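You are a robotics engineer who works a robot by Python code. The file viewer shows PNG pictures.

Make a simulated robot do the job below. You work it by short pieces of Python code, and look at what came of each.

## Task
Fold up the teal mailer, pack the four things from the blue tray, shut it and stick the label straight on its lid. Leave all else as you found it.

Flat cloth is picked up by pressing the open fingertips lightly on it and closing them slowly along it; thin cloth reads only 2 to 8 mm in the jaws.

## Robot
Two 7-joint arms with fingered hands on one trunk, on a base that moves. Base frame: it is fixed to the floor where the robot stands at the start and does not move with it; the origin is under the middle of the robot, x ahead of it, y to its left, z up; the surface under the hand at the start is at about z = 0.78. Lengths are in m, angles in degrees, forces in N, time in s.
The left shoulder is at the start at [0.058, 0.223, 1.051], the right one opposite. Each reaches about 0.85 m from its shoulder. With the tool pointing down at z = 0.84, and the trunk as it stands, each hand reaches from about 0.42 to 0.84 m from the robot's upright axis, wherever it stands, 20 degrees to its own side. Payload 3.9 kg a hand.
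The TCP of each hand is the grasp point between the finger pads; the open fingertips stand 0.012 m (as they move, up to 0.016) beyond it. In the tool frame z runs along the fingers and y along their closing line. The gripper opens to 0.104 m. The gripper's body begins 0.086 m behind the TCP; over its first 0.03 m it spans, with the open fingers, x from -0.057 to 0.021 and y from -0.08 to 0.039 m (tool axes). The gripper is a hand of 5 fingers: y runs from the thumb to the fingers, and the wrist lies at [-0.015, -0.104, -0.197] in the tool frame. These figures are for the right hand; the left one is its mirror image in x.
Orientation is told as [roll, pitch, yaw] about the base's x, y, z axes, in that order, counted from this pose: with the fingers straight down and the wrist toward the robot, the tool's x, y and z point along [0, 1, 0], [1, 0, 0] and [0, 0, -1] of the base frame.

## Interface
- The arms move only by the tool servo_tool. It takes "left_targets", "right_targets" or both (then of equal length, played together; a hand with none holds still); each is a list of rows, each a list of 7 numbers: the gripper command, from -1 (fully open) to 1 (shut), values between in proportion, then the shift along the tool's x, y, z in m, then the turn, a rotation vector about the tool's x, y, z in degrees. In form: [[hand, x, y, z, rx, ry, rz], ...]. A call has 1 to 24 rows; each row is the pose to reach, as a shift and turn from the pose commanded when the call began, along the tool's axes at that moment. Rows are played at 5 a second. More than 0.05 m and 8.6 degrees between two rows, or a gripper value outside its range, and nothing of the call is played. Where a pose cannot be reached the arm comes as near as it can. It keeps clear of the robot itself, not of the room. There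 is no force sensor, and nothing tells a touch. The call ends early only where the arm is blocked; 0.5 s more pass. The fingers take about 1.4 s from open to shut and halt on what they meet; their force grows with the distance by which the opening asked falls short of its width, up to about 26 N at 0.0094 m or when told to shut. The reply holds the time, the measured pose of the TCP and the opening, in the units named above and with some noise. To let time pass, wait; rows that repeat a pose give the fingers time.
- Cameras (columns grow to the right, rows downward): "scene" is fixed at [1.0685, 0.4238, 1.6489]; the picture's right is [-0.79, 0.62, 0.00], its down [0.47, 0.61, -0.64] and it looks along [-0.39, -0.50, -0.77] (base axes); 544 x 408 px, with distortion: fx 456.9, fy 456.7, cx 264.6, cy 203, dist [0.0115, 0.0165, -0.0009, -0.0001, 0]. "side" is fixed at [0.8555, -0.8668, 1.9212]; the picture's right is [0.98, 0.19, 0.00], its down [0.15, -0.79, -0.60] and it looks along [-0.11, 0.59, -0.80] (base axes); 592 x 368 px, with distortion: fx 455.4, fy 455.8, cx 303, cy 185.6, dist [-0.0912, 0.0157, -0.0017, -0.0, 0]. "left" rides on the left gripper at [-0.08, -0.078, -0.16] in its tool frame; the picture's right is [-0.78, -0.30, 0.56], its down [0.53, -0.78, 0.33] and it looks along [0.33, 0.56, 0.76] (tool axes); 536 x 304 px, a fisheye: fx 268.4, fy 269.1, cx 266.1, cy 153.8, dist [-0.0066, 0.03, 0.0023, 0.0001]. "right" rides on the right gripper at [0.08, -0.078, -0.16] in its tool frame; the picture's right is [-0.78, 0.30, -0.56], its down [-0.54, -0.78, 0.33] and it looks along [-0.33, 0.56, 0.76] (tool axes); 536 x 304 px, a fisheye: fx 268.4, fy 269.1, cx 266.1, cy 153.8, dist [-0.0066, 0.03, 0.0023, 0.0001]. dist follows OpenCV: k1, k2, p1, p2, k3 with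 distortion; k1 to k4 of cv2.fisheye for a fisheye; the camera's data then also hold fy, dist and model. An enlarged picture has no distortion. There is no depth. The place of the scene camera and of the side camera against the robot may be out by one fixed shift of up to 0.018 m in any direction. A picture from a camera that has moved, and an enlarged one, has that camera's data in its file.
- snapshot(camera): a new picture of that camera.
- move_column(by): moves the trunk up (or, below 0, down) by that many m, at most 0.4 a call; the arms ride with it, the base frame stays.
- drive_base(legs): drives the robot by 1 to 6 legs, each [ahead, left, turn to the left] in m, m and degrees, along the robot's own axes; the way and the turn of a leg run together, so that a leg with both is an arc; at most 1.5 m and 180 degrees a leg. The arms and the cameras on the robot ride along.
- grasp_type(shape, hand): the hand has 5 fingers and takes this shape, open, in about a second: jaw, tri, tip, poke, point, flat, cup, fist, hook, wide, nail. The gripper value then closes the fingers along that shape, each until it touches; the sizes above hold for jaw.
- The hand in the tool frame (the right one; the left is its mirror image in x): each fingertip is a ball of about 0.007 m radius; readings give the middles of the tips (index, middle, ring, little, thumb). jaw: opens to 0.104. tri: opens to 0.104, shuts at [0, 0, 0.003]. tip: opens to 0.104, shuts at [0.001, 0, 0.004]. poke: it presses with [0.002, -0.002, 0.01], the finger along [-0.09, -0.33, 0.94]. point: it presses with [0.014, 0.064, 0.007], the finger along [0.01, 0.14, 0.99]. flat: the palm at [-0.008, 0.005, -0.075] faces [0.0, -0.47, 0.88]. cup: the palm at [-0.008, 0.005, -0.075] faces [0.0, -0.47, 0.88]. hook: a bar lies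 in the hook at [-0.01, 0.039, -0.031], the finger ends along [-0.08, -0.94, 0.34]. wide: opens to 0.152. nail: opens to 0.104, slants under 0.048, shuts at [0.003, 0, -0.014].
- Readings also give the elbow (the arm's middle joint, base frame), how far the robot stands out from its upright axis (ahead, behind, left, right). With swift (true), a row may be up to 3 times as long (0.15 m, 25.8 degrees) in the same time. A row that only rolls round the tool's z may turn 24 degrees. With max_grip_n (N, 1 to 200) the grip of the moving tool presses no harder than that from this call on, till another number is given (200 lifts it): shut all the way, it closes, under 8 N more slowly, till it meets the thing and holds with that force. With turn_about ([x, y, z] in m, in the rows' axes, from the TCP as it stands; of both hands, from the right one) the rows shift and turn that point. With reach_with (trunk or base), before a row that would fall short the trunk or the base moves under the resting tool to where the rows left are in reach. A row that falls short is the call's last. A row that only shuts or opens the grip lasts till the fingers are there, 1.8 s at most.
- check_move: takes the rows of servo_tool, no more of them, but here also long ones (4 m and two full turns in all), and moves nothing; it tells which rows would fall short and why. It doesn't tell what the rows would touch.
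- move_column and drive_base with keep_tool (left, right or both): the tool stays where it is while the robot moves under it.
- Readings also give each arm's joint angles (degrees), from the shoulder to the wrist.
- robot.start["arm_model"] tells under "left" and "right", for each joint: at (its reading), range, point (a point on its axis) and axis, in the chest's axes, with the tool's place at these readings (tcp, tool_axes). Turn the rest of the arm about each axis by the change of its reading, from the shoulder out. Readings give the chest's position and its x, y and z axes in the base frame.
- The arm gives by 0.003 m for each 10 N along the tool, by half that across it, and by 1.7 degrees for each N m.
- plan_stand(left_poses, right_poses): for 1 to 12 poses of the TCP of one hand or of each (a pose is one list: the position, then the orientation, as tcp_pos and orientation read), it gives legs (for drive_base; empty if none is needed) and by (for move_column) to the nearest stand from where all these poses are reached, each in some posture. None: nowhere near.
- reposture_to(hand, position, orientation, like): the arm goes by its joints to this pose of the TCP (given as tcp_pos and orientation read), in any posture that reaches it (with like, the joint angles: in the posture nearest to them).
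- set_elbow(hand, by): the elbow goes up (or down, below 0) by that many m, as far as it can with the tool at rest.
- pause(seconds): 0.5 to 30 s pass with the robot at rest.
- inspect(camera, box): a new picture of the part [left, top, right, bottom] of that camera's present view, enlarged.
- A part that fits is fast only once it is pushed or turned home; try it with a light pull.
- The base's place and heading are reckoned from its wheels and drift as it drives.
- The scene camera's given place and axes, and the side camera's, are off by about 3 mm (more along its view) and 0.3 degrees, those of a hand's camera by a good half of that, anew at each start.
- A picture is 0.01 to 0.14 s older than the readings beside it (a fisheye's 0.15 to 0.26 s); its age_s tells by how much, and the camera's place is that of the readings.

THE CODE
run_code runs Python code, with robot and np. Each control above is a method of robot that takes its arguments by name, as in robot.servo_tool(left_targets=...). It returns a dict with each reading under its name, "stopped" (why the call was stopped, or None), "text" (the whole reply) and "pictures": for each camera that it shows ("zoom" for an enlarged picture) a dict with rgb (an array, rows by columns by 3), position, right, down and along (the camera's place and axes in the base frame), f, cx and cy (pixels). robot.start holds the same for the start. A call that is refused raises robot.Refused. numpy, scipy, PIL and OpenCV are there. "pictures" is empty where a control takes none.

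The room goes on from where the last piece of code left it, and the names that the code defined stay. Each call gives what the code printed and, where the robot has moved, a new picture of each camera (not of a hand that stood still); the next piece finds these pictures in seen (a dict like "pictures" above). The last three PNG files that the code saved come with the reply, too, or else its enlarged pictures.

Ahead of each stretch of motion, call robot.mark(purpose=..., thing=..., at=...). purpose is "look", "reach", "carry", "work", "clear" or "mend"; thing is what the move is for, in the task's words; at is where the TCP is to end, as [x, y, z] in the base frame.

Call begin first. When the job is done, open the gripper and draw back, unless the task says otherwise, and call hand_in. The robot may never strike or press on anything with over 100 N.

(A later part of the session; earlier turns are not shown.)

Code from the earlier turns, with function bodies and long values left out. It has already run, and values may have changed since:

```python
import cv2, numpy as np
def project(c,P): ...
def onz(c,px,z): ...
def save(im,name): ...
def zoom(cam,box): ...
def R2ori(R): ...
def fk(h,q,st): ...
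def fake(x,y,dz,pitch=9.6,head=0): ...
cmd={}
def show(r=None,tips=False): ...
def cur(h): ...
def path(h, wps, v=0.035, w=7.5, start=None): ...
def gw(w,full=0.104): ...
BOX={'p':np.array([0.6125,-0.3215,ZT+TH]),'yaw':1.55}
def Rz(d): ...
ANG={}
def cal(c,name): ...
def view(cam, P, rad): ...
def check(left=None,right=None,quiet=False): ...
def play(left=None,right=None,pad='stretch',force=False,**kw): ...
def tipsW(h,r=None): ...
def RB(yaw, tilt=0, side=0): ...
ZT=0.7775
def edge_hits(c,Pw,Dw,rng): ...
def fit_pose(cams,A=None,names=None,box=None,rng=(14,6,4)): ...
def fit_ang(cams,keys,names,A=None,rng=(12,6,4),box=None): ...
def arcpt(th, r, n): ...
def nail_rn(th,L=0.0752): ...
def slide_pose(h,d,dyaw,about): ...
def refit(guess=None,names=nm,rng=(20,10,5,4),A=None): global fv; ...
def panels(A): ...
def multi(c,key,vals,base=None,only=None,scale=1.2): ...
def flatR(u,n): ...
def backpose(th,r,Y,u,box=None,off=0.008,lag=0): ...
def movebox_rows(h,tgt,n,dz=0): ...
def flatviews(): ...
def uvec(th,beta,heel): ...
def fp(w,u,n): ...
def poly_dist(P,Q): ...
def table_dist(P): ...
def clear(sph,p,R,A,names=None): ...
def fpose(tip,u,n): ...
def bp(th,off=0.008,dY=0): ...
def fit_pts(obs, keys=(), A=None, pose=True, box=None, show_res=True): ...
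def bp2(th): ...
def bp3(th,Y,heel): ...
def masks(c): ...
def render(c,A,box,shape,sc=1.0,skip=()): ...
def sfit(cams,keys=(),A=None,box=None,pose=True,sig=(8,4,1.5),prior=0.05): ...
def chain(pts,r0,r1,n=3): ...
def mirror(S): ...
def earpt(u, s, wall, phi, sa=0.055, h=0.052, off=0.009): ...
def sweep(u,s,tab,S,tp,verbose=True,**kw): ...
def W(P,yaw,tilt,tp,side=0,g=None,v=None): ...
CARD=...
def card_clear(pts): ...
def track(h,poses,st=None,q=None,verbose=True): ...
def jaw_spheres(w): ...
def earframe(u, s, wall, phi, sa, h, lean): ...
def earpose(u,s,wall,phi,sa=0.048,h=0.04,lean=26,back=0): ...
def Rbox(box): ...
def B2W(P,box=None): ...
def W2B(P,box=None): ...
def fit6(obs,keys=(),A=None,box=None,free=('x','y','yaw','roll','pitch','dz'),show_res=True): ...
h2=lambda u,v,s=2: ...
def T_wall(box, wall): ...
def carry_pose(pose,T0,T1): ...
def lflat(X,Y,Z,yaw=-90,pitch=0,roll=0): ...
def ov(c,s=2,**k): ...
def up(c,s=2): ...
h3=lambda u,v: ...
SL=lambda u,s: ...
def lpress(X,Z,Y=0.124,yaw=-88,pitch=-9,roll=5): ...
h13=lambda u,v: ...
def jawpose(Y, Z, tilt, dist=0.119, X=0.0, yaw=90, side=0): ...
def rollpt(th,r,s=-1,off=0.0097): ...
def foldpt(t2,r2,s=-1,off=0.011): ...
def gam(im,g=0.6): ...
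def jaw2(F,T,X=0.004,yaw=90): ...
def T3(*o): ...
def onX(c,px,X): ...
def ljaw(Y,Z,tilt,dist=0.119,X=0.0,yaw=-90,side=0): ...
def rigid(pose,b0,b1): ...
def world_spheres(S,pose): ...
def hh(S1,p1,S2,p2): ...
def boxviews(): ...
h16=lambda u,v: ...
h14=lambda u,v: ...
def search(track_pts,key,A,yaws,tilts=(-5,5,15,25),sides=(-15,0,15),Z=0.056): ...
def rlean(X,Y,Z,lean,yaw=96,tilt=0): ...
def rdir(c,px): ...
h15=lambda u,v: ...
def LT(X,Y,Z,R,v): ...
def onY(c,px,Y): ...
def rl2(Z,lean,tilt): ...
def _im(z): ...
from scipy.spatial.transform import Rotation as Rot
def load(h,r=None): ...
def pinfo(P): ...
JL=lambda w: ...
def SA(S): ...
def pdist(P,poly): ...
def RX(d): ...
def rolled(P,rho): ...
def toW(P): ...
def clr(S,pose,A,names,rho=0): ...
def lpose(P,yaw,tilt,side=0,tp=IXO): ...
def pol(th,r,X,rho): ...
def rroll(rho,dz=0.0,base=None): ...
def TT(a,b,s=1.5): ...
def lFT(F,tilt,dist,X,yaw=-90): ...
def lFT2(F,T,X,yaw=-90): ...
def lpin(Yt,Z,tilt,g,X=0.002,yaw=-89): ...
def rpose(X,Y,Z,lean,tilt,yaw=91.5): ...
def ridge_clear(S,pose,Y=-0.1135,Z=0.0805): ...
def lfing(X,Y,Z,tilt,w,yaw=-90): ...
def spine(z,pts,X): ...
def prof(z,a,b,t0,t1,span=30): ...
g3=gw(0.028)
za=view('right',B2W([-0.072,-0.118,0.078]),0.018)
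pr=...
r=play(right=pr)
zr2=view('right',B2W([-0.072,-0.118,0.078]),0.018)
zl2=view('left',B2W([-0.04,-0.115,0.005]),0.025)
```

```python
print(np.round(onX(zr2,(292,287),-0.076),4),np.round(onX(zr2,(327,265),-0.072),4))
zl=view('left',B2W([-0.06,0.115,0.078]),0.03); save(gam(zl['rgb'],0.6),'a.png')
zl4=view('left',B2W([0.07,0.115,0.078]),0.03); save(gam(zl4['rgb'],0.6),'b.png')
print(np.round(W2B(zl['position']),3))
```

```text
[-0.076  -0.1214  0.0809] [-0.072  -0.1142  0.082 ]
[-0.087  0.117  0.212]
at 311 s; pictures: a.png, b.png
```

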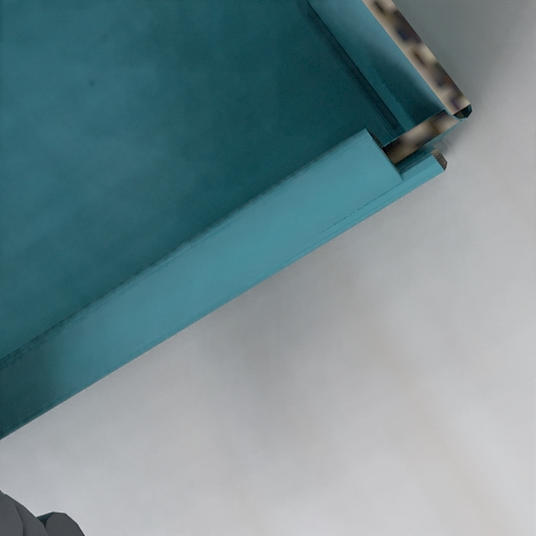

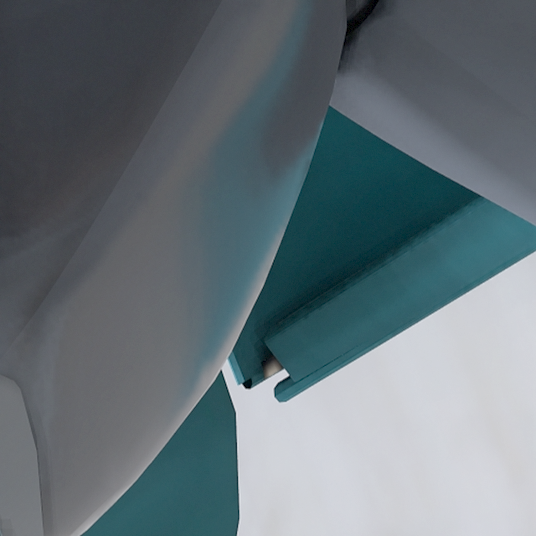

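```python
for z,px in [(zl,(446,168)),(zl,(366,129)),(zl,(2,437)),(zl,(2,360)),(zl4,(281,402)),(zl4,(264,340))]: print(px,np.round(W2B(onz(z,px,ZT+0.0795)),4))
def lpose2(X,Y,Z,lean,tilt,yaw=-91.5):
    R0_=RB(yaw,0,0); Q=Rz(BOX['yaw'])
    Rl=Q@Rot.from_euler('y',-lean,degrees=True).as_matrix()@Q.T
    Rt=Q@RX(-tilt)@Q.T
    return (toW([X,Y,Z]),Rt@Rl@R0_)
print(np.round(R2ori(lpose2(0,0.09,0.03,0,-21)[1]),1),np.round(R2ori(cmd['left'][1]),1),np.round(W2B(cmd['left'][0]),4))
```

```text
(446, 168) [-0.0849  0.1183  0.0795]
(366, 129) [-0.0802  0.11    0.0795]
(2, 437) [-0.0194  0.12    0.0795]
(2, 360) [-0.0249  0.1114  0.0795]
(281, 402) [0.0735 0.1215 0.0795]
(264, 340) [0.0724 0.1138 0.0795]
[ -0.6  21.  -93.4] [  0.4  21.  -91.7] [-0.0051  0.0949  0.0269]
at 311 s; pictures: none, as the robot has not moved
```

```python
A=dict(ANG); A.update(oR=90,iR=180); ANG.update(A)
yl=-90.3
wl=[lpose2(-0.004,0.096,0.046,0,-19,yl)+(gw(0.095),0.02),lpose2(0.004,0.106,0.053,12,-12,yl)+(gw(0.068),0.02),lpose2(0.016,0.114,0.054,30,-5,yl)+(gw(0.042),0.02),lpose2(0.027,0.1175,0.048,51,-2,yl)+(gw(0.030),0.02)]
pl=path('left',wl)
RHOV=(toW([-0.04,-0.17,0.16]),RB(55,12,0))
wr=[rpose(0.024,-0.118,0.085,48,-2)+(gw(0.045),0.02),rpose(0.012,-0.122,0.118,38,0,86)+(gw(0.06),0.02),RHOV+(gw(0.07),0.02)]
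pr=path('right',wr)
print(len(pl),len(pr))
n=max(len(pl),len(pr)); pl=pl+[pl[-1]]*(n-len(pl)); pr=pr+[pr[-1]]*(n-len(pr))
for a,b in zip(pl,pr):
    wa=0.104*(1-a[2])/2; wb=0.104*(1-b[2])/2
    print(clr(JL(wa),a,A,['oL','iL','F','wL','lid']),clr(jaw_spheres(wb),b,A,['oR','iR','wR','lid']),hh(JL(wa),a[:2],jaw_spheres(wb),b[:2]))
t=track('left',[q[:2] for q in pl]); print(check(left=pl,right=pr))
```

```text
9 11
{'oL': 15, 'iL': 19, 'F': 61, 'wL': 46, 'lid': 38, 'tab': 17} {'oR': 16, 'iR': 14, 'wR': 39, 'lid': 34, 'tab': 52} 75
{'oL': 17, 'iL': 22, 'F': 64, 'wL': 53, 'lid': 39, 'tab': 25} {'oR': 19, 'iR': 16, 'wR': 44, 'lid': 39, 'tab': 69} 85
{'oL': 18, 'iL': 24, 'F': 64, 'wL': 58, 'lid': 38, 'tab': 32} {'oR': 28, 'iR': 23, 'wR': 49, 'lid': 44, 'tab': 88} 99
{'oL': 16, 'iL': 22, 'F': 61, 'wL': 54, 'lid': 35, 'tab': 34} {'oR': 41, 'iR': 37, 'wR': 52, 'lid': 47, 'tab': 105} 110
{'oL': 15, 'iL': 21, 'F': 57, 'wL': 48, 'lid': 34, 'tab': 36} {'oR': 43, 'iR': 40, 'wR': 51, 'lid': 50, 'tab': 109} 123
{'oL': 13, 'iL': 18, 'F': 52, 'wL': 43, 'lid': 33, 'tab': 38} {'oR': 47, 'iR': 45, 'wR': 52, 'lid': 53, 'tab': 114} 138
{'oL': 12, 'iL': 15, 'F': 43, 'wL': 41, 'lid': 34, 'tab': 36} {'oR': 52, 'iR': 51, 'wR': 53, 'lid': 56, 'tab': 118} 150
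{'oL': 11, 'iL': 12, 'F': 34, 'wL': 40, 'lid': 35, 'tab': 34} {'oR': 58, 'iR': 57, 'wR': 54, 'lid': 62, 'tab': 123} 163
{'oL': 8, 'iL': 4, 'F': 24, 'wL': 39, 'lid': 35, 'tab': 32} {'oR': 65, 'iR': 65, 'wR': 56, 'lid': 68, 'tab': 128} 176
{'oL': 8, 'iL': 4, 'F': 24, 'wL': 39, 'lid': 35, 'tab': 32} {'oR': 72, 'iR': 72, 'wR': 58, 'lid': 75, 'tab': 134} 187
{'oL': 8, 'iL': 4, 'F': 24, 'wL': 39, 'lid': 35, 'tab': 32} {'oR': 79, 'iR': 80, 'wR': 59, 'lid': 84, 'tab': 140} 197
  e 0.000 0.0 [ 100.   21. -119.   90.  -71.   48.  146.] elb [ 0.49 -0.08  1.18] wr [ 0.62 -0.32  1.04] card 0.144
  e 0.000 0.0 [ 101.   25. -120.   95.  -77.   42.  147.] elb [ 0.48 -0.06  1.18] wr [ 0.6  -0.3   1.05] card 0.140
  e 0.000 0.0 [ 102.   29. -121.  100.  -84.   36.  149.] elb [ 0.47 -0.04  1.18] wr [ 0.59 -0.28  1.04] card 0.135
  e 0.000 0.0 [ 102.   31. -122.  104.  -95.   31.  155.] elb [ 0.46 -0.03  1.18] wr [ 0.57 -0.27  1.04] card 0.132
  e 0.000 0.0 [ 100.   35. -121.  108. -109.   28.  162.] elb [ 0.45 -0.01  1.17] wr [ 0.55 -0.26  1.03] card 0.124
  e 0.000 0.0 [  95.   39. -117.  111. -123.   28.  167.] elb [0.44 0.01 1.15] wr [ 0.54 -0.25  1.02] card 0.117
  e 0.000 0.0 [  85.   43. -107.  114. -138.   32.  169.] elb [0.43 0.03 1.1 ] wr [ 0.52 -0.24  1.  ] card 0.110
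  e 0.000 0.0 [  75.   46.  -99.  115. -151.   33.  169.] elb [0.41 0.04 1.07] wr [ 0.51 -0.24  0.99] card 0.107
  e 0.000 0.0 [  62.   47.  -88.  116. -161.   33.  166.] elb [0.38 0.04 1.03] wr [ 0.49 -0.23  0.97] card 0.107
  e 0.000 0.0 [  62.   47.  -88.  116. -161.   33.  165.] elb [0.38 0.04 1.03] wr [ 0.49 -0.23  0.97] card 0.107
  e 0.000 0.0 [  62.   47.  -88.  116. -161.   33.  165.] elb [0.38 0.04 1.03] wr [ 0.49 -0.23  0.97] card 0.107
True
at 313 s; pictures: scene, side
```

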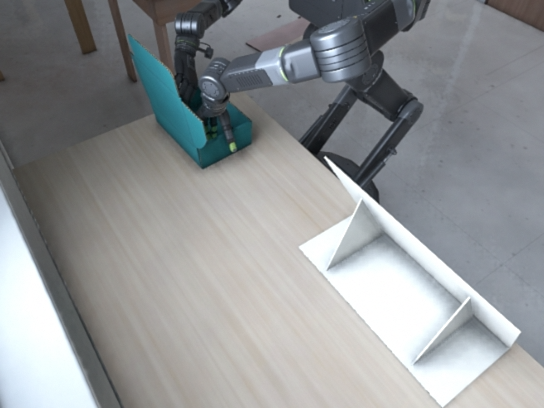

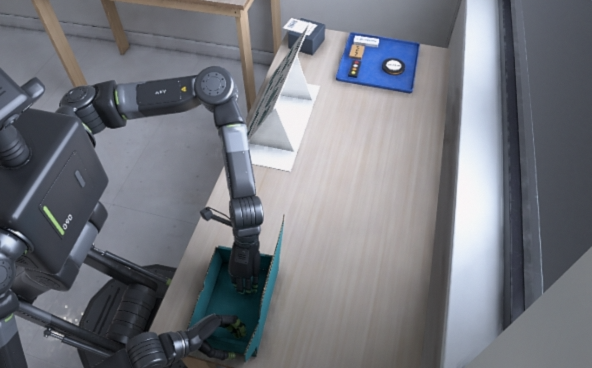

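```python
wl=[lpose2(-0.004,0.096,0.046,0,-19,yl)+(gw(0.095),0.02),lpose2(0.004,0.106,0.053,12,-12,yl)+(gw(0.068),0.02),lpose2(0.016,0.114,0.052,30,-5,yl)+(gw(0.042),0.02),lpose2(0.025,0.1175,0.043,48,-2,yl)+(gw(0.030),0.02)]
pl=path('left',wl); pl=pl+[pl[-1]]*(len(pr)-len(pl))
robot.mark(purpose='reach',thing='top of the left inner wall of the teal mailer',at=[float(x) for x in pl[-1][0]])
r=play(left=pl,right=pr,max_grip_n=200); show(r); load('left',r)
zl2=view('left',B2W([-0.076,0.117,0.078]),0.018); zr2=view('right',B2W([-0.04,0.115,0.005]),0.025)
save(gam(zl2['rgb'],0.55),'a.png'); save(gam(zr2['rgb'],0.5),'b.png')
```

```text
t 316.5 stopped None base [0.1521, -0.4077, -0.6] chest [0.1379, -0.4067, 1.1503]
  left [ 0.6288 -0.3338  0.8214] [48.0, 3.1, -93.0] w 0.0288 d(mm) [-0.4  1.1  0.9] da 1.4 q [  68   48  -94  116 -158   32  169] elb [0.39 0.04 1.05]
  right [ 0.5548 -0.6217  0.9366] [0.1, -12.0, 52.2] w 0.0685 d(mm) [-0.7 -1.4 -0.9] da 1.1 q [ 21  48  -4 125  76 -78 -15] elb [ 0.26 -0.87  0.94]
left F(box) [-0.7  7.3  4. ] rot dev(box) [ 0.88 -0.02 -1.06] M [ 0.52 -0.01 -0.62] tcp box [0.0246 0.1186 0.0439]
at 317 s; pictures: scene, right, left, side, a.png, b.png
```

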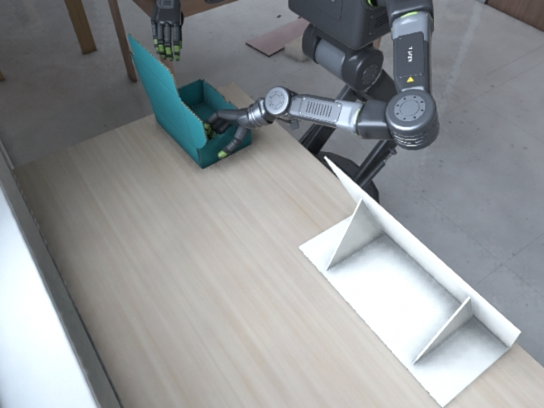

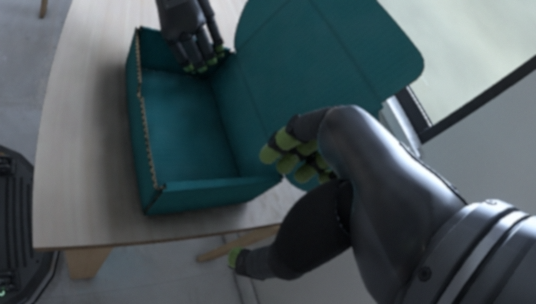

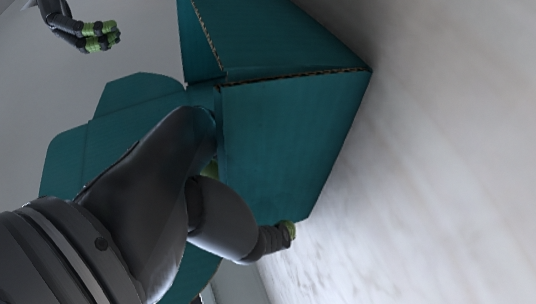

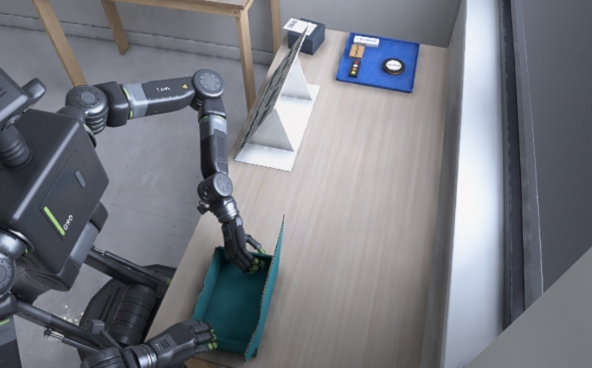

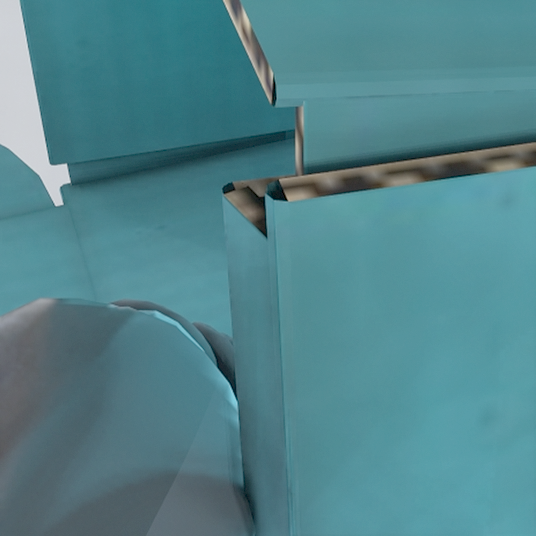

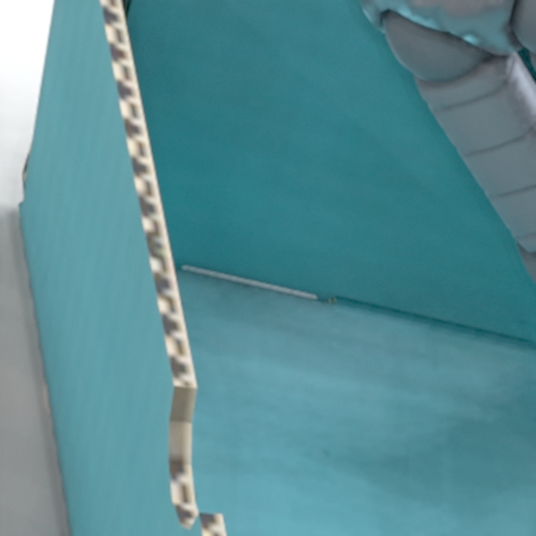

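```python
g3=gw(0.030)
pl=[lpose2(0.025,0.1175,z,48,-2,yl)+(g3,) for z in (0.037,0.031,0.025,0.020,0.018,0.018)]
robot.mark(purpose='work',thing='top of the left inner wall of the teal mailer',at=[float(x) for x in pl[-1][0]])
r=play(left=pl); show(r); load('left',r)
print(np.round([W2B(t) for t in tipsW('left',r)],4))
zl2=view('left',B2W([-0.076,0.117,0.078]),0.018); zr2=view('right',B2W([-0.04,0.115,0.005]),0.025)
save(gam(zl2['rgb'],0.55),'a.png'); save(gam(zr2['rgb'],0.5),'b.png')
```

```text
t 318.0 stopped None base [0.1521, -0.4077, -0.6] chest [0.1349, -0.4079, 1.1497]
  left [ 0.6256 -0.3388  0.8082] [46.0, 2.5, -93.0] w 0.0288 d(mm) [-3.6 -3.9 12.7] da 2.2 q [  61   47  -88  114 -153   32  161] elb [0.38 0.04 1.02]
  right [ 0.5537 -0.622   0.9376] [0.1, -12.1, 52.2] w 0.0685 d(mm) [-1.8 -1.7  0.1] da 1.1 q [ 21  48  -4 125  76 -78 -15] elb [ 0.26 -0.87  0.94]
left F(box) [  4.4 -25.8  59.7] rot dev(box) [ 0.3   1.99 -0.97] M [ 0.18  1.17 -0.57] tcp box [0.0215 0.1135 0.0307]
[[0.0198 0.0922 0.0226]
 [0.0313 0.0908 0.0345]
 [0.0404 0.0901 0.0491]
 [0.0409 0.0854 0.0679]
 [0.0246 0.1373 0.0303]]
at 318 s; pictures: scene, left, side, a.png, b.png
```

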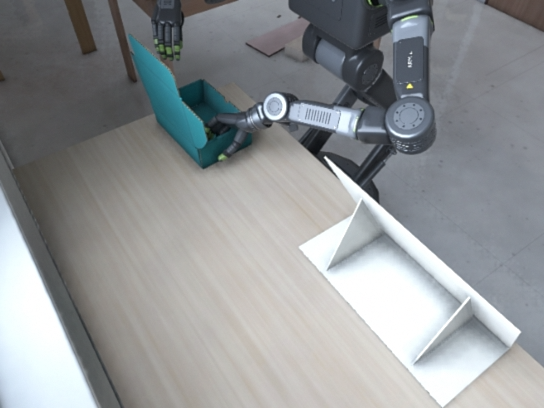

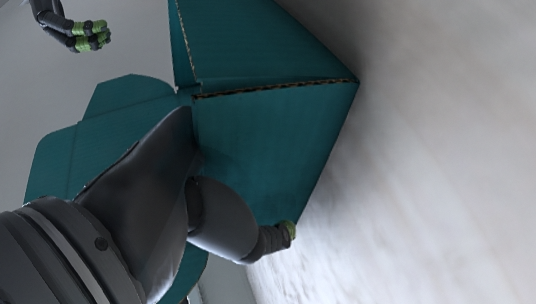

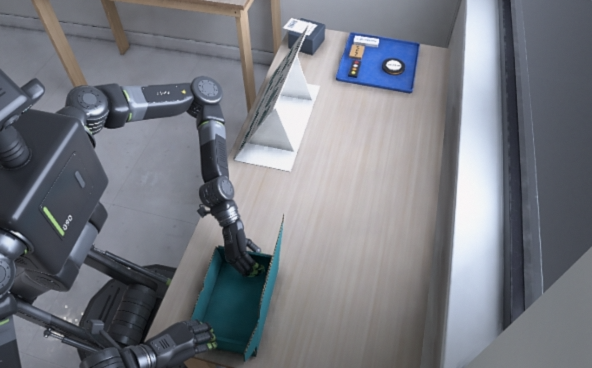

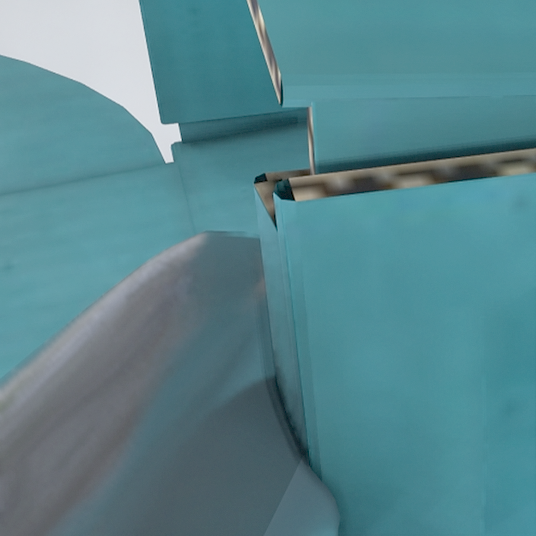

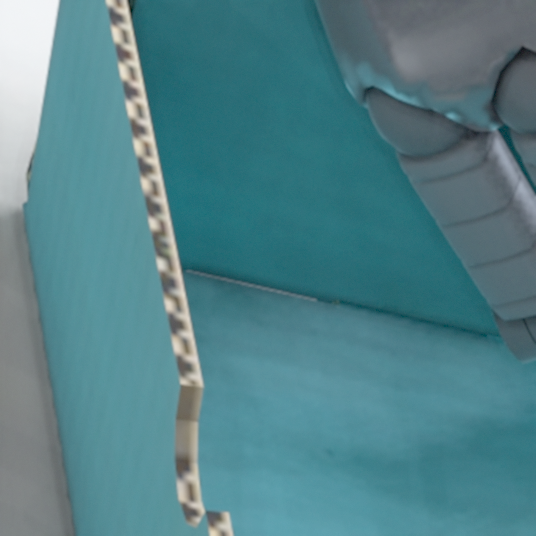

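```python
zt1=zoom('side',[325,22,430,100]); zt2=zoom('side',[0,0,300,187]); zt3=zoom('side',[272,8,342,62])
save(zt1['rgb'],'a.png'); save(zt2['rgb'],'b.png'); save(zt3['rgb'],'c.png')
print({k:v for k,v in r.items() if k not in('pictures','text')}.keys())
print(r['text'][:1500])
```

```text
dict_keys(['stopped', 'time', 'left_tcp_pos', 'left_orientation', 'left_width', 'left_shape', 'left_fingertips', 'left_joint angles', 'left_elbow', 'right_tcp_pos', 'right_orientation', 'right_width', 'right_shape', 'right_fingertips', 'right_joint angles', 'right_elbow', "left joints allow a turn about the tool's z of", 'trunk travel left (down, up)', 'robot x, y, heading', 'stands out', 'chest position', 'chest axes'])
time: 318.0
left_tcp_pos: [0.6256, -0.3388, 0.8082]
left_orientation: [46.0, 2.5, -93.0]
left_width: 0.0288
left_shape: jaw
left_fingertips: [[-0.0056, 0.0218, 0.0041], [0.011, 0.0221, 0.0041], [0.0278, 0.0216, 0.0005], [0.042, 0.0252, -0.0123], [0.0003, -0.0238, 0.0028]]
left_joint angles: [61.3, 46.7, -87.8, 113.9, -153.0, 32.1, 161.0]
left_elbow: [0.3832, 0.041, 1.0218]
right_tcp_pos: [0.5537, -0.622, 0.9376]
right_orientation: [0.1, -12.1, 52.2]
right_width: 0.0685
right_shape: jaw
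right_fingertips: [[0.006, 0.0409, 0.0042], [-0.0108, 0.0421, 0.0034], [-0.0286, 0.0421, 0.0001], [-0.0416, 0.044, -0.0135], [-0.0002, -0.0427, 0.0029]]
right_joint angles: [21.3, 47.6, -4.5, 125.1, 75.9, -77.8, -14.7]
right_elbow: [0.2617, -0.8717, 0.9409]
left joints allow a turn about the tool's z of: [240.0, -60.0]
trunk travel left (down, up): [-0.266, 0.125]
robot x, y, heading: [0.1521, -0.4077, -0.6]
stands out: [0.506, 0.387, 0.511, 0.545]
chest position: [0.1349, -0.4079, 1.1497]
chest axes: [[0.9983, -0.0055, -0.0575], [0.0055, 1.0, 0.001], [0.0574, -0.0013, 0.9983]]
at 318 s; pictures: a.png, b.png, c.png
```

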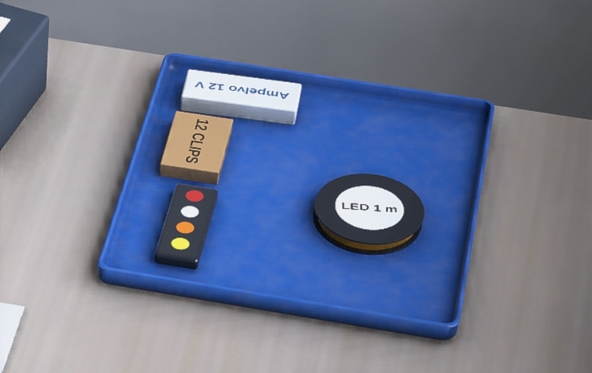

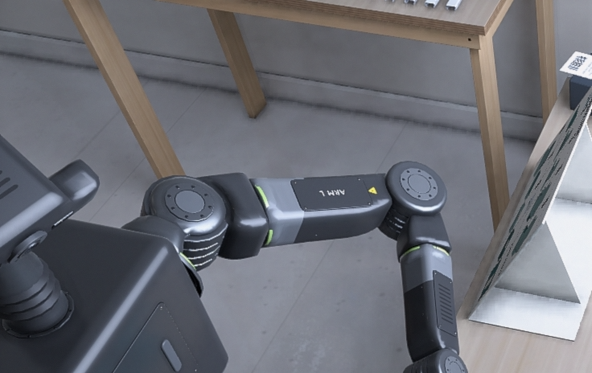

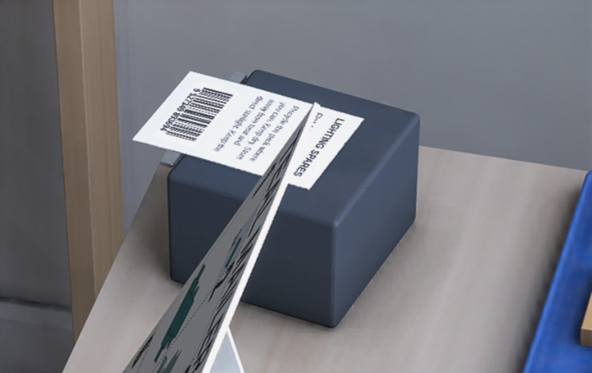

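```python
cb=cal(zt2,'side'); ca=cal(zt1,'side'); cc=cal(zt3,'side')
print('rear-left foot',np.round(onz(cb,(256,116),0),3))
print('wall',np.round(onz(cb,(10,55),0),3),np.round(onz(cb,(530,140),0),3))
for z in (0.7,0.75,0.8,0.9): print(z,'corner',np.round(onz(cb,(488,33),z),3),'front edge',np.round(onz(cb,(275,0),z),3),'right edge',np.round(onz(cb,(505,0),z),3),'FL leg',np.round(onz(cb,(82,0),z-0.15),3))
print('FL leg low',[np.round(onz(cb,(168,172),z),3) for z in (0,0.05,0.1,0.2)])
print('FR leg low',[np.round(onz(cb,(499,215),z),3) for z in (0,0.1,0.2,0.3)])
print('our leg?',[np.round(onz(cb,(548,115),z),3) for z in (0,0.1,0.2,0.3)])
print('tray',[np.round(onz(ca,p,ZT+0.016),3) for p in [(166,55),(494,102),(456,329),(99,270)]])
print('disp',[np.round(onz(cc,p,ZT),3) for p in [(171,281),(335,327),(416,223)]])
print(robot.start['text'][:900] if 'text' in robot.start else '')
```

```text
rear-left foot [-0.845  1.418  0.   ]
wall [-1.947  1.594  0.   ] [0.162 1.474 0.   ]
0.7 corner [0.21 1.01 0.7 ] front edge [-0.385  1.054  0.7  ] right edge [0.214 1.169 0.7  ] FL leg [-1.102  1.182  0.55 ]
0.75 corner [0.237 0.933 0.75 ] front edge [-0.334  0.975  0.75 ] right edge [0.24  1.085 0.75 ] FL leg [-1.03   1.107  0.6  ]
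0.8 corner [0.263 0.856 0.8  ] front edge [-0.283  0.895  0.8  ] right edge [0.266 1.001 0.8  ] FL leg [-0.959  1.032  0.65 ]
0.9 corner [0.316 0.701 0.9  ] front edge [-0.182  0.737  0.9  ] right edge [0.319 0.834 0.9  ] FL leg [-0.816  0.882  0.75 ]
FL leg low [array([-1.009,  1.075,  0.   ]), array([-0.961,  1.024,  0.05 ]), array([-0.912,  0.974,  0.1  ]), array([-0.815,  0.872,  0.2  ])]
FR leg low [array([0.153, 1.083, 0.   ]), array([0.19 , 0.981, 0.1  ]), array([0.226, 0.879, 0.2  ]), array([0.263, 0.777, 0.3  ])]
our leg? [array([0.193, 1.624, 0.   ]), array([0.227, 1.494, 0.1  ]), array([0.262, 1.364, 0.2  ]), array([0.297, 1.233, 0.3  ])]
tray [array([0.741, 0.774, 0.794]), array([1.031, 0.76 , 0.794]), array([1.012, 0.457, 0.794]), array([0.724, 0.474, 0.794])]
disp [array([0.505, 0.639, 0.778]), array([0.61 , 0.614, 0.778]), array([0.641, 0.724, 0.778])]
time: 0.0
left_tcp_pos: [0.4951, -0.0916, 0.9228]
left_orientation: [0.1, 0.1, -0.1]
left_width: 0.1036
left_shape: jaw
left_fingertips: [[-0.0062, 0.0586, 0.0025], [0.0115, 0.0595, 0.004], [0.0274, 0.0605, 0.0004], [0.0428, 0.0564, -0.0192], [0.0001, -0.0591, 0.0014]]
left_joint angles: [86.6, -1.3, -63.7, 96.2, 38.0, -112.3, 74.1]
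left_elbow: [0.3785, 0.2004, 0.9857]
right_tcp_pos: [0.4057, -0.4656, 0.9751]
right_orientation: [0.1, 0.1, 0.0]
right_width: 0.1035
right_shape: jaw
right_fingertips: [[0.006, 0.0573, 0.0027], [-0.011, 0.0594, 0.0032], [-0.028, 0.059, -0.0003], [-0.0424, 0.0567, -0.0187], [-0.0009, -0.0591, 0.002]]
right_joint angles: [32.8, 125.5, -26.1, 115.0, 114.3, -41.6, 9.7]
right_elbow: [0.0031, -0.4932, 1.2251]
trunk travel left (down, up): [-0.175, 0.216]
robot x, y, heading: [-0.0003, -0.0007, 0.2]
stands out: [0.572, 0.424, 0.282, 0.567]
chest position: [0.0192, -
at 318 s; pictures: none, as the robot has not moved
```

```python
ZF=ZT+0.003
def height(c,pb,pt):
    B=onz(c,pb,ZF); best=min(np.arange(0,0.09,0.0005),key=lambda h:np.linalg.norm(project(c,B+[0,0,h])-pt)); return best
IT={}
for k,top,pb,pt in [('amp',[(187,69),(301,84),(297,112),(181,96)],(181,110),(181,96)),('clips',[(176,111),(233,119),(220,172),(161,163)],(217,184),(220,172)),('remote',[(177,184),(217,190),(199,260),(156,254)],(198,269),(199,260))]:
    h=height(ca,pb,pt); P=np.array([onz(ca,p,ZF+h) for p in top]); c=P.mean(0)
    e1=(P[1]-P[0]+P[2]-P[3])/2; e2=(P[0]-P[3]+P[1]-P[2])/2
    IT[k]=dict(c=c,h=h,lx=np.linalg.norm(e1),ly=np.linalg.norm(e2),yaw=np.degrees(np.arctan2(e1[1],e1[0])))
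    print(k,np.round(c,3),'h',h,'lx %.3f ly %.3f'%(np.linalg.norm(e1),np.linalg.norm(e2)),'yaw %.1f %.1f'%(np.degrees(np.arctan2(e1[1],e1[0])),np.degrees(np.arctan2(e2[1],e2[0]))-90))
h=height(ca,(369,255),(369,242)); c=onz(ca,(369,207),ZF+h); d=np.linalg.norm(onz(ca,(314,203),ZF+h)-onz(ca,(425,211),ZF+h)); print('reel',np.round(c,3),h,d); IT['reel']=dict(c=c,h=h,d=d)
for dz in (0,0.09,0.15,0.2):
    st=fake(0.152,-0.4077,dz); print(dz,{k:np.round(v,3) for k,v in st.items()} if isinstance(st,dict) else st)
print(robot.start['chest position'],robot.start['chest axes'])
print(CARD)
```

```text
amp [0.812 0.733 0.795] h 0.0145 lx 0.102 ly 0.040 yaw -1.9 -0.1
clips [0.783 0.657 0.793] h 0.0125 lx 0.050 ly 0.075 yaw -2.6 -2.5
remote [0.787 0.553 0.79 ] h 0.0095 lx 0.035 ly 0.093 yaw -2.0 -3.1
reel [0.934 0.596 0.794] 0.013000000000000001 0.09183133246669133
0 {'chest position': array([ 0.171, -0.408,  1.052]), 'chest axes': array([[ 0.986,  0.   , -0.167],
       [ 0.   ,  1.   ,  0.   ],
       [ 0.167,  0.   ,  0.986]])}
0.09 {'chest position': array([ 0.171, -0.408,  1.142]), 'chest axes': array([[ 0.986,  0.   , -0.167],
       [ 0.   ,  1.   ,  0.   ],
       [ 0.167,  0.   ,  0.986]])}
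0.15 {'chest position': array([ 0.171, -0.408,  1.202]), 'chest axes': array([[ 0.986,  0.   , -0.167],
       [ 0.   ,  1.   ,  0.   ],
       [ 0.167,  0.   ,  0.986]])}
0.2 {'chest position': array([ 0.171, -0.408,  1.252]), 'chest axes': array([[ 0.986,  0.   , -0.167],
       [ 0.   ,  1.   ,  0.   ],
       [ 0.167,  0.   ,  0.986]])}
[0.0192, -0.0034, 1.0554] [[0.9859, 0.0004, -0.1676], [0.0, 1.0, 0.0024], [0.1676, -0.0023, 0.9858]]
[array([[0.63  , 0.4315, 1.052 ],
       [0.6085, 0.015 , 1.052 ],
       [0.457 , 0.025 , 0.78  ],
       [0.479 , 0.44  , 0.78  ]]), array([[0.565, 0.1  , 0.97 ],
       [0.46 , 0.1  , 0.78 ],
       [0.65 , 0.1  , 0.78 ]])]
at 318 s; pictures: none, as the robot has not moved
```

```python
def basepose():
    r_=last if 'last' in globals() else None
    return np.array(r['robot x, y, heading'])
def RW(yaw,tilt=0,side=0):
    return Rz(yaw-BOX['yaw'])@RB(0,tilt,side)
def inbase(b,P,yaw,tilt,side=0):
    return (np.array([b[0],b[1],0])+Rz(b[2])@np.array(P,float),RW(b[2]+yaw,tilt,side))
b0=np.array(r['robot x, y, heading'])
LTRAV=([0.43,0.22,1.135],-15,30); RTRAV=([0.36,-0.28,1.07],20,30)
wl=[lpose2(0.025,0.117,0.045,48,-2,yl)+(gw(0.036),0.015),lpose2(0.018,0.118,0.095,38,-2,yl)+(gw(0.05),0.025),(toW([-0.01,0.135,0.16]),RB(-80,12,0),gw(0.07),0.035),(toW([-0.03,0.18,0.26]),RB(-55,30,0),-1.0,0.04),inbase(b0,*LTRAV)+(-1.0,0.04)]
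pl=path('left',wl,w=8.2)
t=track('left',[q[:2] for q in pl])
print([min(clr(JL(0.104*(1-a[2])/2),a,A,['oL','iL','F','wL','lid','tuck']).values()) for a in pl])
pr=path('right',[inbase(b0,*RTRAV)+(-1.0,0.02)])
print(len(pl),len(pr)); print(check(left=pl[:24]))
```

```text
e 0.000 0.0 [  60.   46.  -87.  114. -156.   33.  161.] elb [0.38 0.04 1.02] wr [ 0.5  -0.23  0.96] card 0.105
  e 0.000 0.0 [  62.   47.  -87.  115. -154.   34.  161.] elb [0.38 0.04 1.02] wr [ 0.5  -0.23  0.97] card 0.107
  e 0.000 0.0 [  67.   47.  -88.  117. -146.   36.  159.] elb [0.39 0.04 1.04] wr [ 0.5  -0.23  1.  ] card 0.109
  e 0.000 0.0 [  71.   48.  -89.  117. -137.   38.  157.] elb [0.39 0.04 1.06] wr [ 0.51 -0.23  1.02] card 0.112
  e 0.000 0.0 [  75.   48.  -89.  117. -129.   40.  155.] elb [0.4  0.04 1.07] wr [ 0.52 -0.23  1.04] card 0.115
  e 0.000 0.0 [  78.   49.  -88.  116. -117.   40.  152.] elb [0.4  0.05 1.09] wr [ 0.53 -0.22  1.06] card 0.115
  e 0.000 0.0 [  79.   49.  -87.  114. -105.   41.  148.] elb [0.4  0.05 1.09] wr [ 0.54 -0.21  1.07] card 0.113
  e 0.000 0.0 [ 80.  50. -84. 112. -94.  43. 145.] elb [0.4  0.05 1.1 ] wr [ 0.56 -0.2   1.09] card 0.110
  e 0.000 0.0 [ 80.  50. -82. 110. -85.  46. 142.] elb [0.4  0.06 1.1 ] wr [ 0.57 -0.19  1.1 ] card 0.106
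  e 0.000 0.0 [ 79.  50. -80. 107. -77.  49. 141.] elb [0.39 0.06 1.1 ] wr [ 0.58 -0.18  1.1 ] card 0.100
  e 0.000 0.0 [ 79.  51. -78. 104. -70.  52. 141.] elb [0.39 0.06 1.1 ] wr [ 0.59 -0.17  1.11] card 0.093
  e 0.000 0.0 [ 79.  56. -77. 110. -71.  46. 146.] elb [0.37 0.08 1.1 ] wr [ 0.57 -0.15  1.12] card 0.102
  e 0.000 0.0 [ 79.  62. -75. 116. -73.  40. 152.] elb [0.34 0.1  1.11] wr [ 0.54 -0.13  1.13] card 0.114
  e 0.000 0.0 [ 80.  68. -74. 121. -76.  34. 160.] elb [0.32 0.11 1.12] wr [ 0.51 -0.12  1.15] card 0.129
  e 0.000 0.0 [ 83.  73. -77. 126. -80.  28. 169.] elb [0.29 0.12 1.13] wr [ 0.49 -0.1   1.16] card 0.146
  e 0.000 1.3 [ 145.   68. -144.  128.  -68.    9.  169.] elb [0.27 0.12 1.24] wr [ 0.47 -0.1   1.17] card 0.160
  e 0.002 6.2 [ 148.   71. -144.  128.  -66.   13.  169.] elb [0.26 0.12 1.23] wr [ 0.47 -0.08  1.19] card 0.163
  e 0.004 11.4 [ 151.   74. -144.  127.  -64.   16.  169.] elb [0.24 0.13 1.22] wr [ 0.47 -0.07  1.2 ] card 0.167
  e 0.005 16.6 [ 154.   76. -144.  125.  -63.   20.  169.] elb [0.23 0.13 1.22] wr [ 0.47 -0.06  1.21] card 0.173
  e 0.007 22.0 [ 157.   78. -144.  124.  -61.   23.  169.] elb [0.23 0.14 1.21] wr [ 0.47 -0.05  1.23] card 0.180
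  e 0.009 27.5 [ 160.   80. -144.  122.  -60.   26.  169.] elb [0.22 0.14 1.21] wr [ 0.47 -0.03  1.24] card 0.189
[-4, 5, 15, 17, 20, 25, 34, 45, 48, 50, 52, 54, 59, 77, 92, 102, 115, 128, 142, 159, 179]
21 8
left left hand would fall short: row 19, 20, 21 (row 19: joint 6, 7 at its end (1 is at the shoulder); short by 0.01 m and 3.0 degrees; another posture of the arm reaches the last pose; with reach_with the robot looks for a place from which the rows are in reach)
False
at 318 s; pictures: scene, side
```

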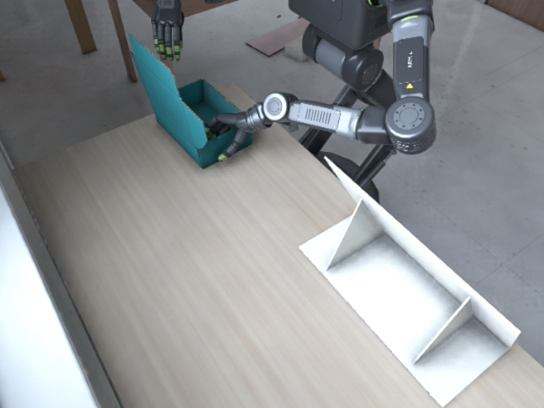

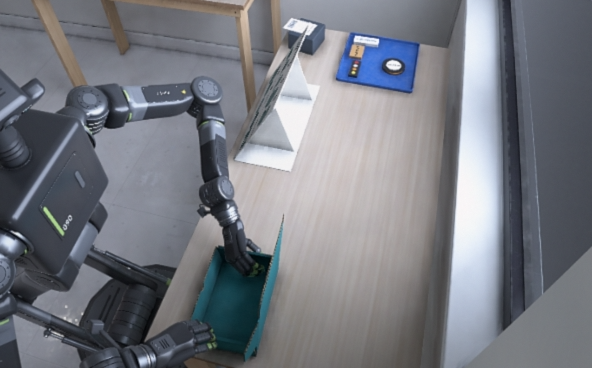

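```python
r0=robot.pause(seconds=0.5) if False else r
CH0=np.array([0.136,-0.4077,1.150]); AX0=np.array(r['chest axes'])
def stand(x,y,hd,dz=0):
    Q=Rz(hd-b0[2])
    return {'chest position':np.array([x,y,0])+Q@(CH0-[b0[0],b0[1],0])+[0,0,dz],'chest axes':AX0@Q.T}
TS=(0.195,0.50,-20); BS=(0.14,-0.20,-20)
def lin(wps,v=0.04,w=8.2):
    return path('left',wps[1:],v=v,w=w,start=wps[0]) 
print(cur('left')[2] if len(cur('left'))>2 else cur('left'))
qB=np.array([70,50,-75,110,35,-85,70.])
for LT_ in [([0.45,0.22,1.13],-25,35),([0.47,0.20,1.13],-25,45)]:
    pT=inbase(TS,*LT_)
    print(LT_); q=track('left',[pT],st=stand(*TS),q=qB)[-1]
    for nm,P,yaw in [('reel',(0.934,0.596,0.792),-25),('remote',(0.787,0.553,0.792),-2),('clips',(0.783,0.657,0.792),-2),('amp',(0.83,0.733,0.792),-92)]:
        print(nm); pl_=lin([pT+(-1.0,),(np.array(P)+[-0.01,0,0.10],RW(yaw,0),-1.0),(np.array(P),RW(yaw,0),-1.0)])
        t=track('left',[x[:2] for x in pl_],st=stand(*TS),q=q,verbose=False); track('left',[pl_[len(pl_)//2][:2]],st=stand(*TS),q=t[len(t)//2]); track('left',[pl_[-1][:2]],st=stand(*TS),q=t[-1])
    pB=inbase(BS,*LT_)
    for nm,P in [('boxR',(0.01,-0.04,0.012)),('boxL',(0.01,0.05,0.012))]:
        print(nm); pl_=lin([pB+(-1.0,),(toW([P[0]-0.005,P[1],0.12]),RB(-88,0),-1.0),(toW(P),RB(-88,0),-1.0)])
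        t=track('left',[x[:2] for x in pl_],st=stand(*BS),q=q,verbose=False)
        for i in (len(t)//4,len(t)//2,-1): track('left',[pl_[i][:2]],st=stand(*BS),q=t[i])
```

```text
0.423076923076923
([0.45, 0.22, 1.13], -25, 35)
  e 0.000 0.0 [ 82.  80. -58. 134.  62. -44.  41.] elb [0.47 0.98 1.14] wr [0.57 0.71 1.23] card 0.283
reel
  e 0.000 0.0 [ 77.  56. -71.  89.  65. -53.  25.] elb [0.56 0.89 1.1 ] wr [0.77 0.67 1.13] card 0.233
  e 0.000 0.0 [ 70.  39. -74.  54.  68. -43.  11.] elb [0.59 0.8  1.05] wr [0.85 0.66 0.99] card 0.254
remote
  e 0.000 0.0 [ 73.  55. -72. 114.  42. -79.  70.] elb [0.56 0.88 1.08] wr [0.65 0.59 1.11] card 0.121
  e 0.000 0.0 [ 63.  47. -78.  99.  33. -71.  75.] elb [0.56 0.85 1.03] wr [0.68 0.57 0.99] card 0.109
clips
  e 0.000 0.0 [ 71.  71. -70. 119.  47. -69.  64.] elb [0.51 0.95 1.11] wr [0.65 0.68 1.11] card 0.206
  e 0.000 0.0 [ 60.  63. -77. 104.  36. -61.  71.] elb [0.52 0.92 1.06] wr [0.68 0.68 0.99] card 0.204
amp
  e 0.000 0.0 [ 71.  70. -64.  81. 119. -68. -61.] elb [0.51 0.95 1.11] wr [0.78 0.82 1.13] card 0.374
  e 0.000 0.0 [ 65.  53. -68.  46. 116. -76. -91.] elb [0.56 0.87 1.05] wr [0.85 0.84 0.99] card 0.358
boxR
  e 0.000 0.0 [ 82.  54. -69. 122.  62. -51.  30.] elb [0.52 0.17 1.11] wr [ 0.55 -0.12  1.19] card 0.066
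  e 0.000 0.0 [ 83.  28. -77.  97.  71. -53.  10.] elb [0.56 0.03 1.1 ] wr [ 0.59 -0.26  1.14] card 0.014
  e 0.000 0.0 [ 71.   2. -82.  56.  82. -49. -23.] elb [ 0.52 -0.11  1.03] wr [ 0.63 -0.39  0.99] card 0.086
boxL
  e 0.000 0.0 [ 81.  56. -69. 121.  68. -50.  22.] elb [0.51 0.18 1.11] wr [ 0.56 -0.11  1.18] card 0.066
  e 0.000 0.0 [ 81.  36. -77. 103.  76. -53.   4.] elb [0.55 0.08 1.09] wr [ 0.6  -0.22  1.13] card 0.015
  e 0.000 0.0 [ 70.  19. -83.  76.  80. -48. -19.] elb [ 0.54 -0.01  1.03] wr [ 0.63 -0.3   0.99] card 0.001
([0.47, 0.2, 1.13], -25, 45)
  e 0.000 0.0 [ 78.  78. -62. 135.  38. -36.  58.] elb [0.48 0.97 1.13] wr [0.57 0.69 1.2 ] card 0.251
reel
  e 0.000 0.0 [ 80.  57. -76.  89.  64. -49.  28.] elb [0.56 0.89 1.11] wr [0.77 0.67 1.12] card 0.229
  e 0.000 0.0 [ 72.  40. -78.  54.  71. -42.  12.] elb [0.59 0.8  1.05] wr [0.85 0.66 0.99] card 0.254
remote
  e 0.000 0.0 [ 74.  58. -72. 120.  39. -75.  71.] elb [0.55 0.9  1.09] wr [0.63 0.6  1.12] card 0.135
  e 0.000 0.0 [ 64.  47. -79.  99.  33. -70.  76.] elb [0.57 0.85 1.04] wr [0.68 0.57 0.99] card 0.109
clips
  e 0.000 0.0 [ 72.  73. -71. 123.  44. -65.  65.] elb [0.5  0.96 1.11] wr [0.63 0.68 1.12] card 0.208
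  e 0.000 0.0 [ 61.  64. -78. 104.  36. -60.  72.] elb [0.52 0.92 1.06] wr [0.68 0.68 0.99] card 0.204
amp
  e 0.000 0.0 [ 72.  71. -66.  81. 122. -65. -64.] elb [0.51 0.95 1.11] wr [0.78 0.82 1.12] card 0.374
  e 0.000 0.0 [ 67.  53. -71.  46. 118. -75. -91.] elb [0.56 0.88 1.06] wr [0.85 0.84 0.99] card 0.359
boxR
  e 0.000 0.0 [ 84.  52. -76. 121.  54. -43.  34.] elb [0.52 0.16 1.12] wr [ 0.56 -0.13  1.17] card 0.061
  e 0.000 0.0 [ 86.  31. -83. 100.  70. -46.  14.] elb [0.56 0.05 1.11] wr [ 0.59 -0.25  1.14] card 0.027
  e 0.000 0.0 [ 74.   2. -86.  56.  86. -46. -23.] elb [ 0.53 -0.11  1.04] wr [ 0.63 -0.39  0.99] card 0.087
boxL
  e 0.000 0.0 [ 84.  56. -76. 121.  61. -41.  27.] elb [0.51 0.19 1.12] wr [ 0.56 -0.11  1.16] card 0.063
  e 0.000 0.0 [ 85.  37. -83. 103.  77. -47.   5.] elb [0.55 0.08 1.11] wr [ 0.6  -0.22  1.13] card 0.025
  e 0.000 0.0 [ 74.  19. -89.  76.  84. -45. -18.] elb [ 0.55 -0.01  1.04] wr [ 0.63 -0.3   0.99] card 0.003
at 318 s; pictures: none, as the robot has not moved
```

```python
TS=(0.195,0.52,-12); BS=(0.15,-0.40,-4)
LT_=([0.45,0.20,1.13],-30,35)
pT=inbase(TS,*LT_); q=track('left',[pT],st=stand(*TS),q=qB)[-1]; qT=q
for nm,P,yaw in [('reel',(0.934,0.596,0.792),-20),('remote',(0.787,0.553,0.792),-2),('amp',(0.83,0.733,0.792),-92)]:
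    print(nm); pl_=lin([pT+(-1.0,),(np.array(P)+[-0.01,0,0.10],RW(yaw,0),-1.0),(np.array(P),RW(yaw,0),-1.0)])
    t=track('left',[x[:2] for x in pl_],st=stand(*TS),q=q,verbose=False); track('left',[pl_[len(pl_)//2][:2]],st=stand(*TS),q=t[len(t)//2]); track('left',[pl_[-1][:2]],st=stand(*TS),q=t[-1])
pB=inbase(BS,*LT_)
for nm,P in [('boxR',(0.01,-0.04,0.012)),('boxL',(0.01,0.05,0.012))]:
    print(nm); pl_=lin([pB+(-1.0,),(toW([P[0]-0.005,P[1],0.12]),RB(-88,0),-1.0),(toW(P),RB(-88,0),-1.0)])
    t=track('left',[x[:2] for x in pl_],st=stand(*BS),q=q,verbose=False)
    for i in (len(t)//4,len(t)//2,-1): track('left',[pl_[i][:2]],st=stand(*BS),q=t[i])
st0=stand(*b0)
wl=[lpose2(0.025,0.117,0.045,48,-2,yl)+(gw(0.036),0.015),lpose2(0.016,0.118,0.10,44,-2,yl)+(gw(0.05),0.025),lpose2(-0.005,0.125,0.15,40,0,yl)+(gw(0.07),0.03)]
pl=path('left',wl,w=8.2); t=track('left',[x[:2] for x in pl],verbose=False); qa=t[-1]; print(len(pl),np.round(qa))
out=fk('left',qa,st0); print([np.shape(o) for o in out])
for s in np.linspace(0,1,9):
    o=fk('left',qa+(qT-qa)*s,st0); print(round(s,2),np.round(o[0],3),clr(JL(0.08),(o[0],o[1]),A,['oL','F','wL','lid','tuck']),round(card_clear(o[2]),3))
```

```text
e 0.000 0.0 [ 81.  77. -58. 132.  66. -43.  36.] elb [0.41 1.03 1.14] wr [0.54 0.77 1.23] card 0.340
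reel
  e 0.000 0.0 [ 79.  43. -72.  82.  60. -56.  28.] elb [0.55 0.89 1.09] wr [0.76 0.68 1.13] card 0.234
  e 0.000 0.0 [ 73.  21. -74.  39.  65. -44.  11.] elb [0.57 0.77 1.04] wr [0.84 0.65 0.99] card 0.237
remote
  e 0.000 0.0 [ 75.  41. -73. 107.  41. -80.  67.] elb [0.55 0.88 1.07] wr [0.65 0.6  1.11] card 0.129
  e 0.000 0.0 [ 66.  33. -79.  89.  33. -71.  71.] elb [0.55 0.84 1.02] wr [0.68 0.57 0.99] card 0.109
amp
  e 0.000 0.0 [ 73.  58. -62.  78. 113. -69. -58.] elb [0.5  0.96 1.09] wr [0.77 0.84 1.13] card 0.384
  e 0.000 0.0 [ 71.  35. -67.  32. 109. -80. -93.] elb [0.55 0.85 1.05] wr [0.85 0.84 0.99] card 0.362
boxR
  e 0.000 0.0 [ 81.  54. -69. 121.  75. -48.  11.] elb [0.41 0.06 1.11] wr [ 0.53 -0.2   1.18] card 0.132
  e 0.000 0.0 [ 80.  34. -76. 104.  84. -54.  -9.] elb [ 0.47 -0.03  1.09] wr [ 0.59 -0.31  1.13] card 0.090
  e 0.000 0.0 [ 69.  17. -84.  79.  87. -52. -32.] elb [ 0.48 -0.12  1.02] wr [ 0.63 -0.39  0.99] card 0.115
boxL
  e 0.000 0.0 [ 79.  64. -65. 123.  81. -45.   7.] elb [0.36 0.1  1.12] wr [ 0.52 -0.15  1.19] card 0.146
  e 0.000 0.0 [ 78.  46. -72. 109.  90. -55. -16.] elb [0.43 0.03 1.09] wr [ 0.58 -0.23  1.14] card 0.100
  e 0.000 0.0 [ 67.  30. -81.  87.  90. -54. -39.] elb [ 0.46 -0.05  1.02] wr [ 0.63 -0.3   0.99] card 0.079
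7 [  79.   53.  -85.  126. -126.   43.  157.]
[(3,), (3, 3), (7, 3)]
0.0 [ 0.601 -0.326  0.928] {'oL': 68, 'F': 93, 'wL': 74, 'lid': 71, 'tuck': 88, 'tab': 135} 0.139
0.12 [ 0.566 -0.358  0.966] {'oL': 90, 'F': 106, 'wL': 109, 'lid': 114, 'tuck': 114, 'tab': 168} 0.144
0.25 [ 0.549 -0.378  1.029] {'oL': 139, 'F': 146, 'wL': 133, 'lid': 136, 'tuck': 138, 'tab': 219} 0.151
0.38 [ 0.556 -0.377  1.099] {'oL': 200, 'F': 206, 'wL': 146, 'lid': 144, 'tuck': 139, 'tab': 279} 0.158
0.5 [ 0.581 -0.353  1.158] {'oL': 252, 'F': 260, 'wL': 160, 'lid': 156, 'tuck': 131, 'tab': 326} 0.165
0.62 [ 0.612 -0.314  1.19 ] {'oL': 284, 'F': 296, 'wL': 173, 'lid': 169, 'tuck': 135, 'tab': 357} 0.175
0.75 [ 0.634 -0.27   1.191] {'oL': 293, 'F': 310, 'wL': 176, 'lid': 179, 'tuck': 150, 'tab': 362} 0.185
0.88 [ 0.634 -0.234  1.166] {'oL': 286, 'F': 300, 'wL': 172, 'lid': 191, 'tuck': 162, 'tab': 342} 0.199
1.0 [ 0.604 -0.212  1.13 ] {'oL': 271, 'F': 277, 'wL': 180, 'lid': 186, 'tuck': 155, 'tab': 315} 0.213
at 318 s; pictures: none, as the robot has not moved
```

```python
robot.mark(purpose='clear',thing='left inner wall of the teal mailer',at=[float(x) for x in pl[-1][0]])
r=play(left=pl); show(r)
zr2=view('right',B2W([0.0,0.115,0.01]),0.07); zd=view('side',B2W([0.0,0.113,0.01]),0.07); zs=view('scene',B2W([0.0,-0.113,0.03]),0.08)
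save(gam(zr2['rgb'],0.5),'a.png'); save(gam(zd['rgb'],0.5),'b.png'); save(gam(zs['rgb'],0.5),'c.png')
```

```text
t 319.9 stopped None base [0.152, -0.4077, -0.6] chest [0.136, -0.4068, 1.1516]
  left [ 0.5979 -0.3242  0.9306] [40.4, 0.6, -92.9] w 0.0708 d(mm) [-1.6  2.3  3.1] da 1.1 q [  64   52  -67  127 -125   51  149] elb [0.37 0.06 1.05]
  right [ 0.5544 -0.6213  0.9383] [0.1, -12.0, 52.2] w 0.0685 d(mm) [-1.1 -1.   0.8] da 1.1 q [ 21  48  -4 125  76 -78 -15] elb [ 0.26 -0.87  0.94]
at 320 s; pictures: scene, left, side, a.png, b.png, c.png
```

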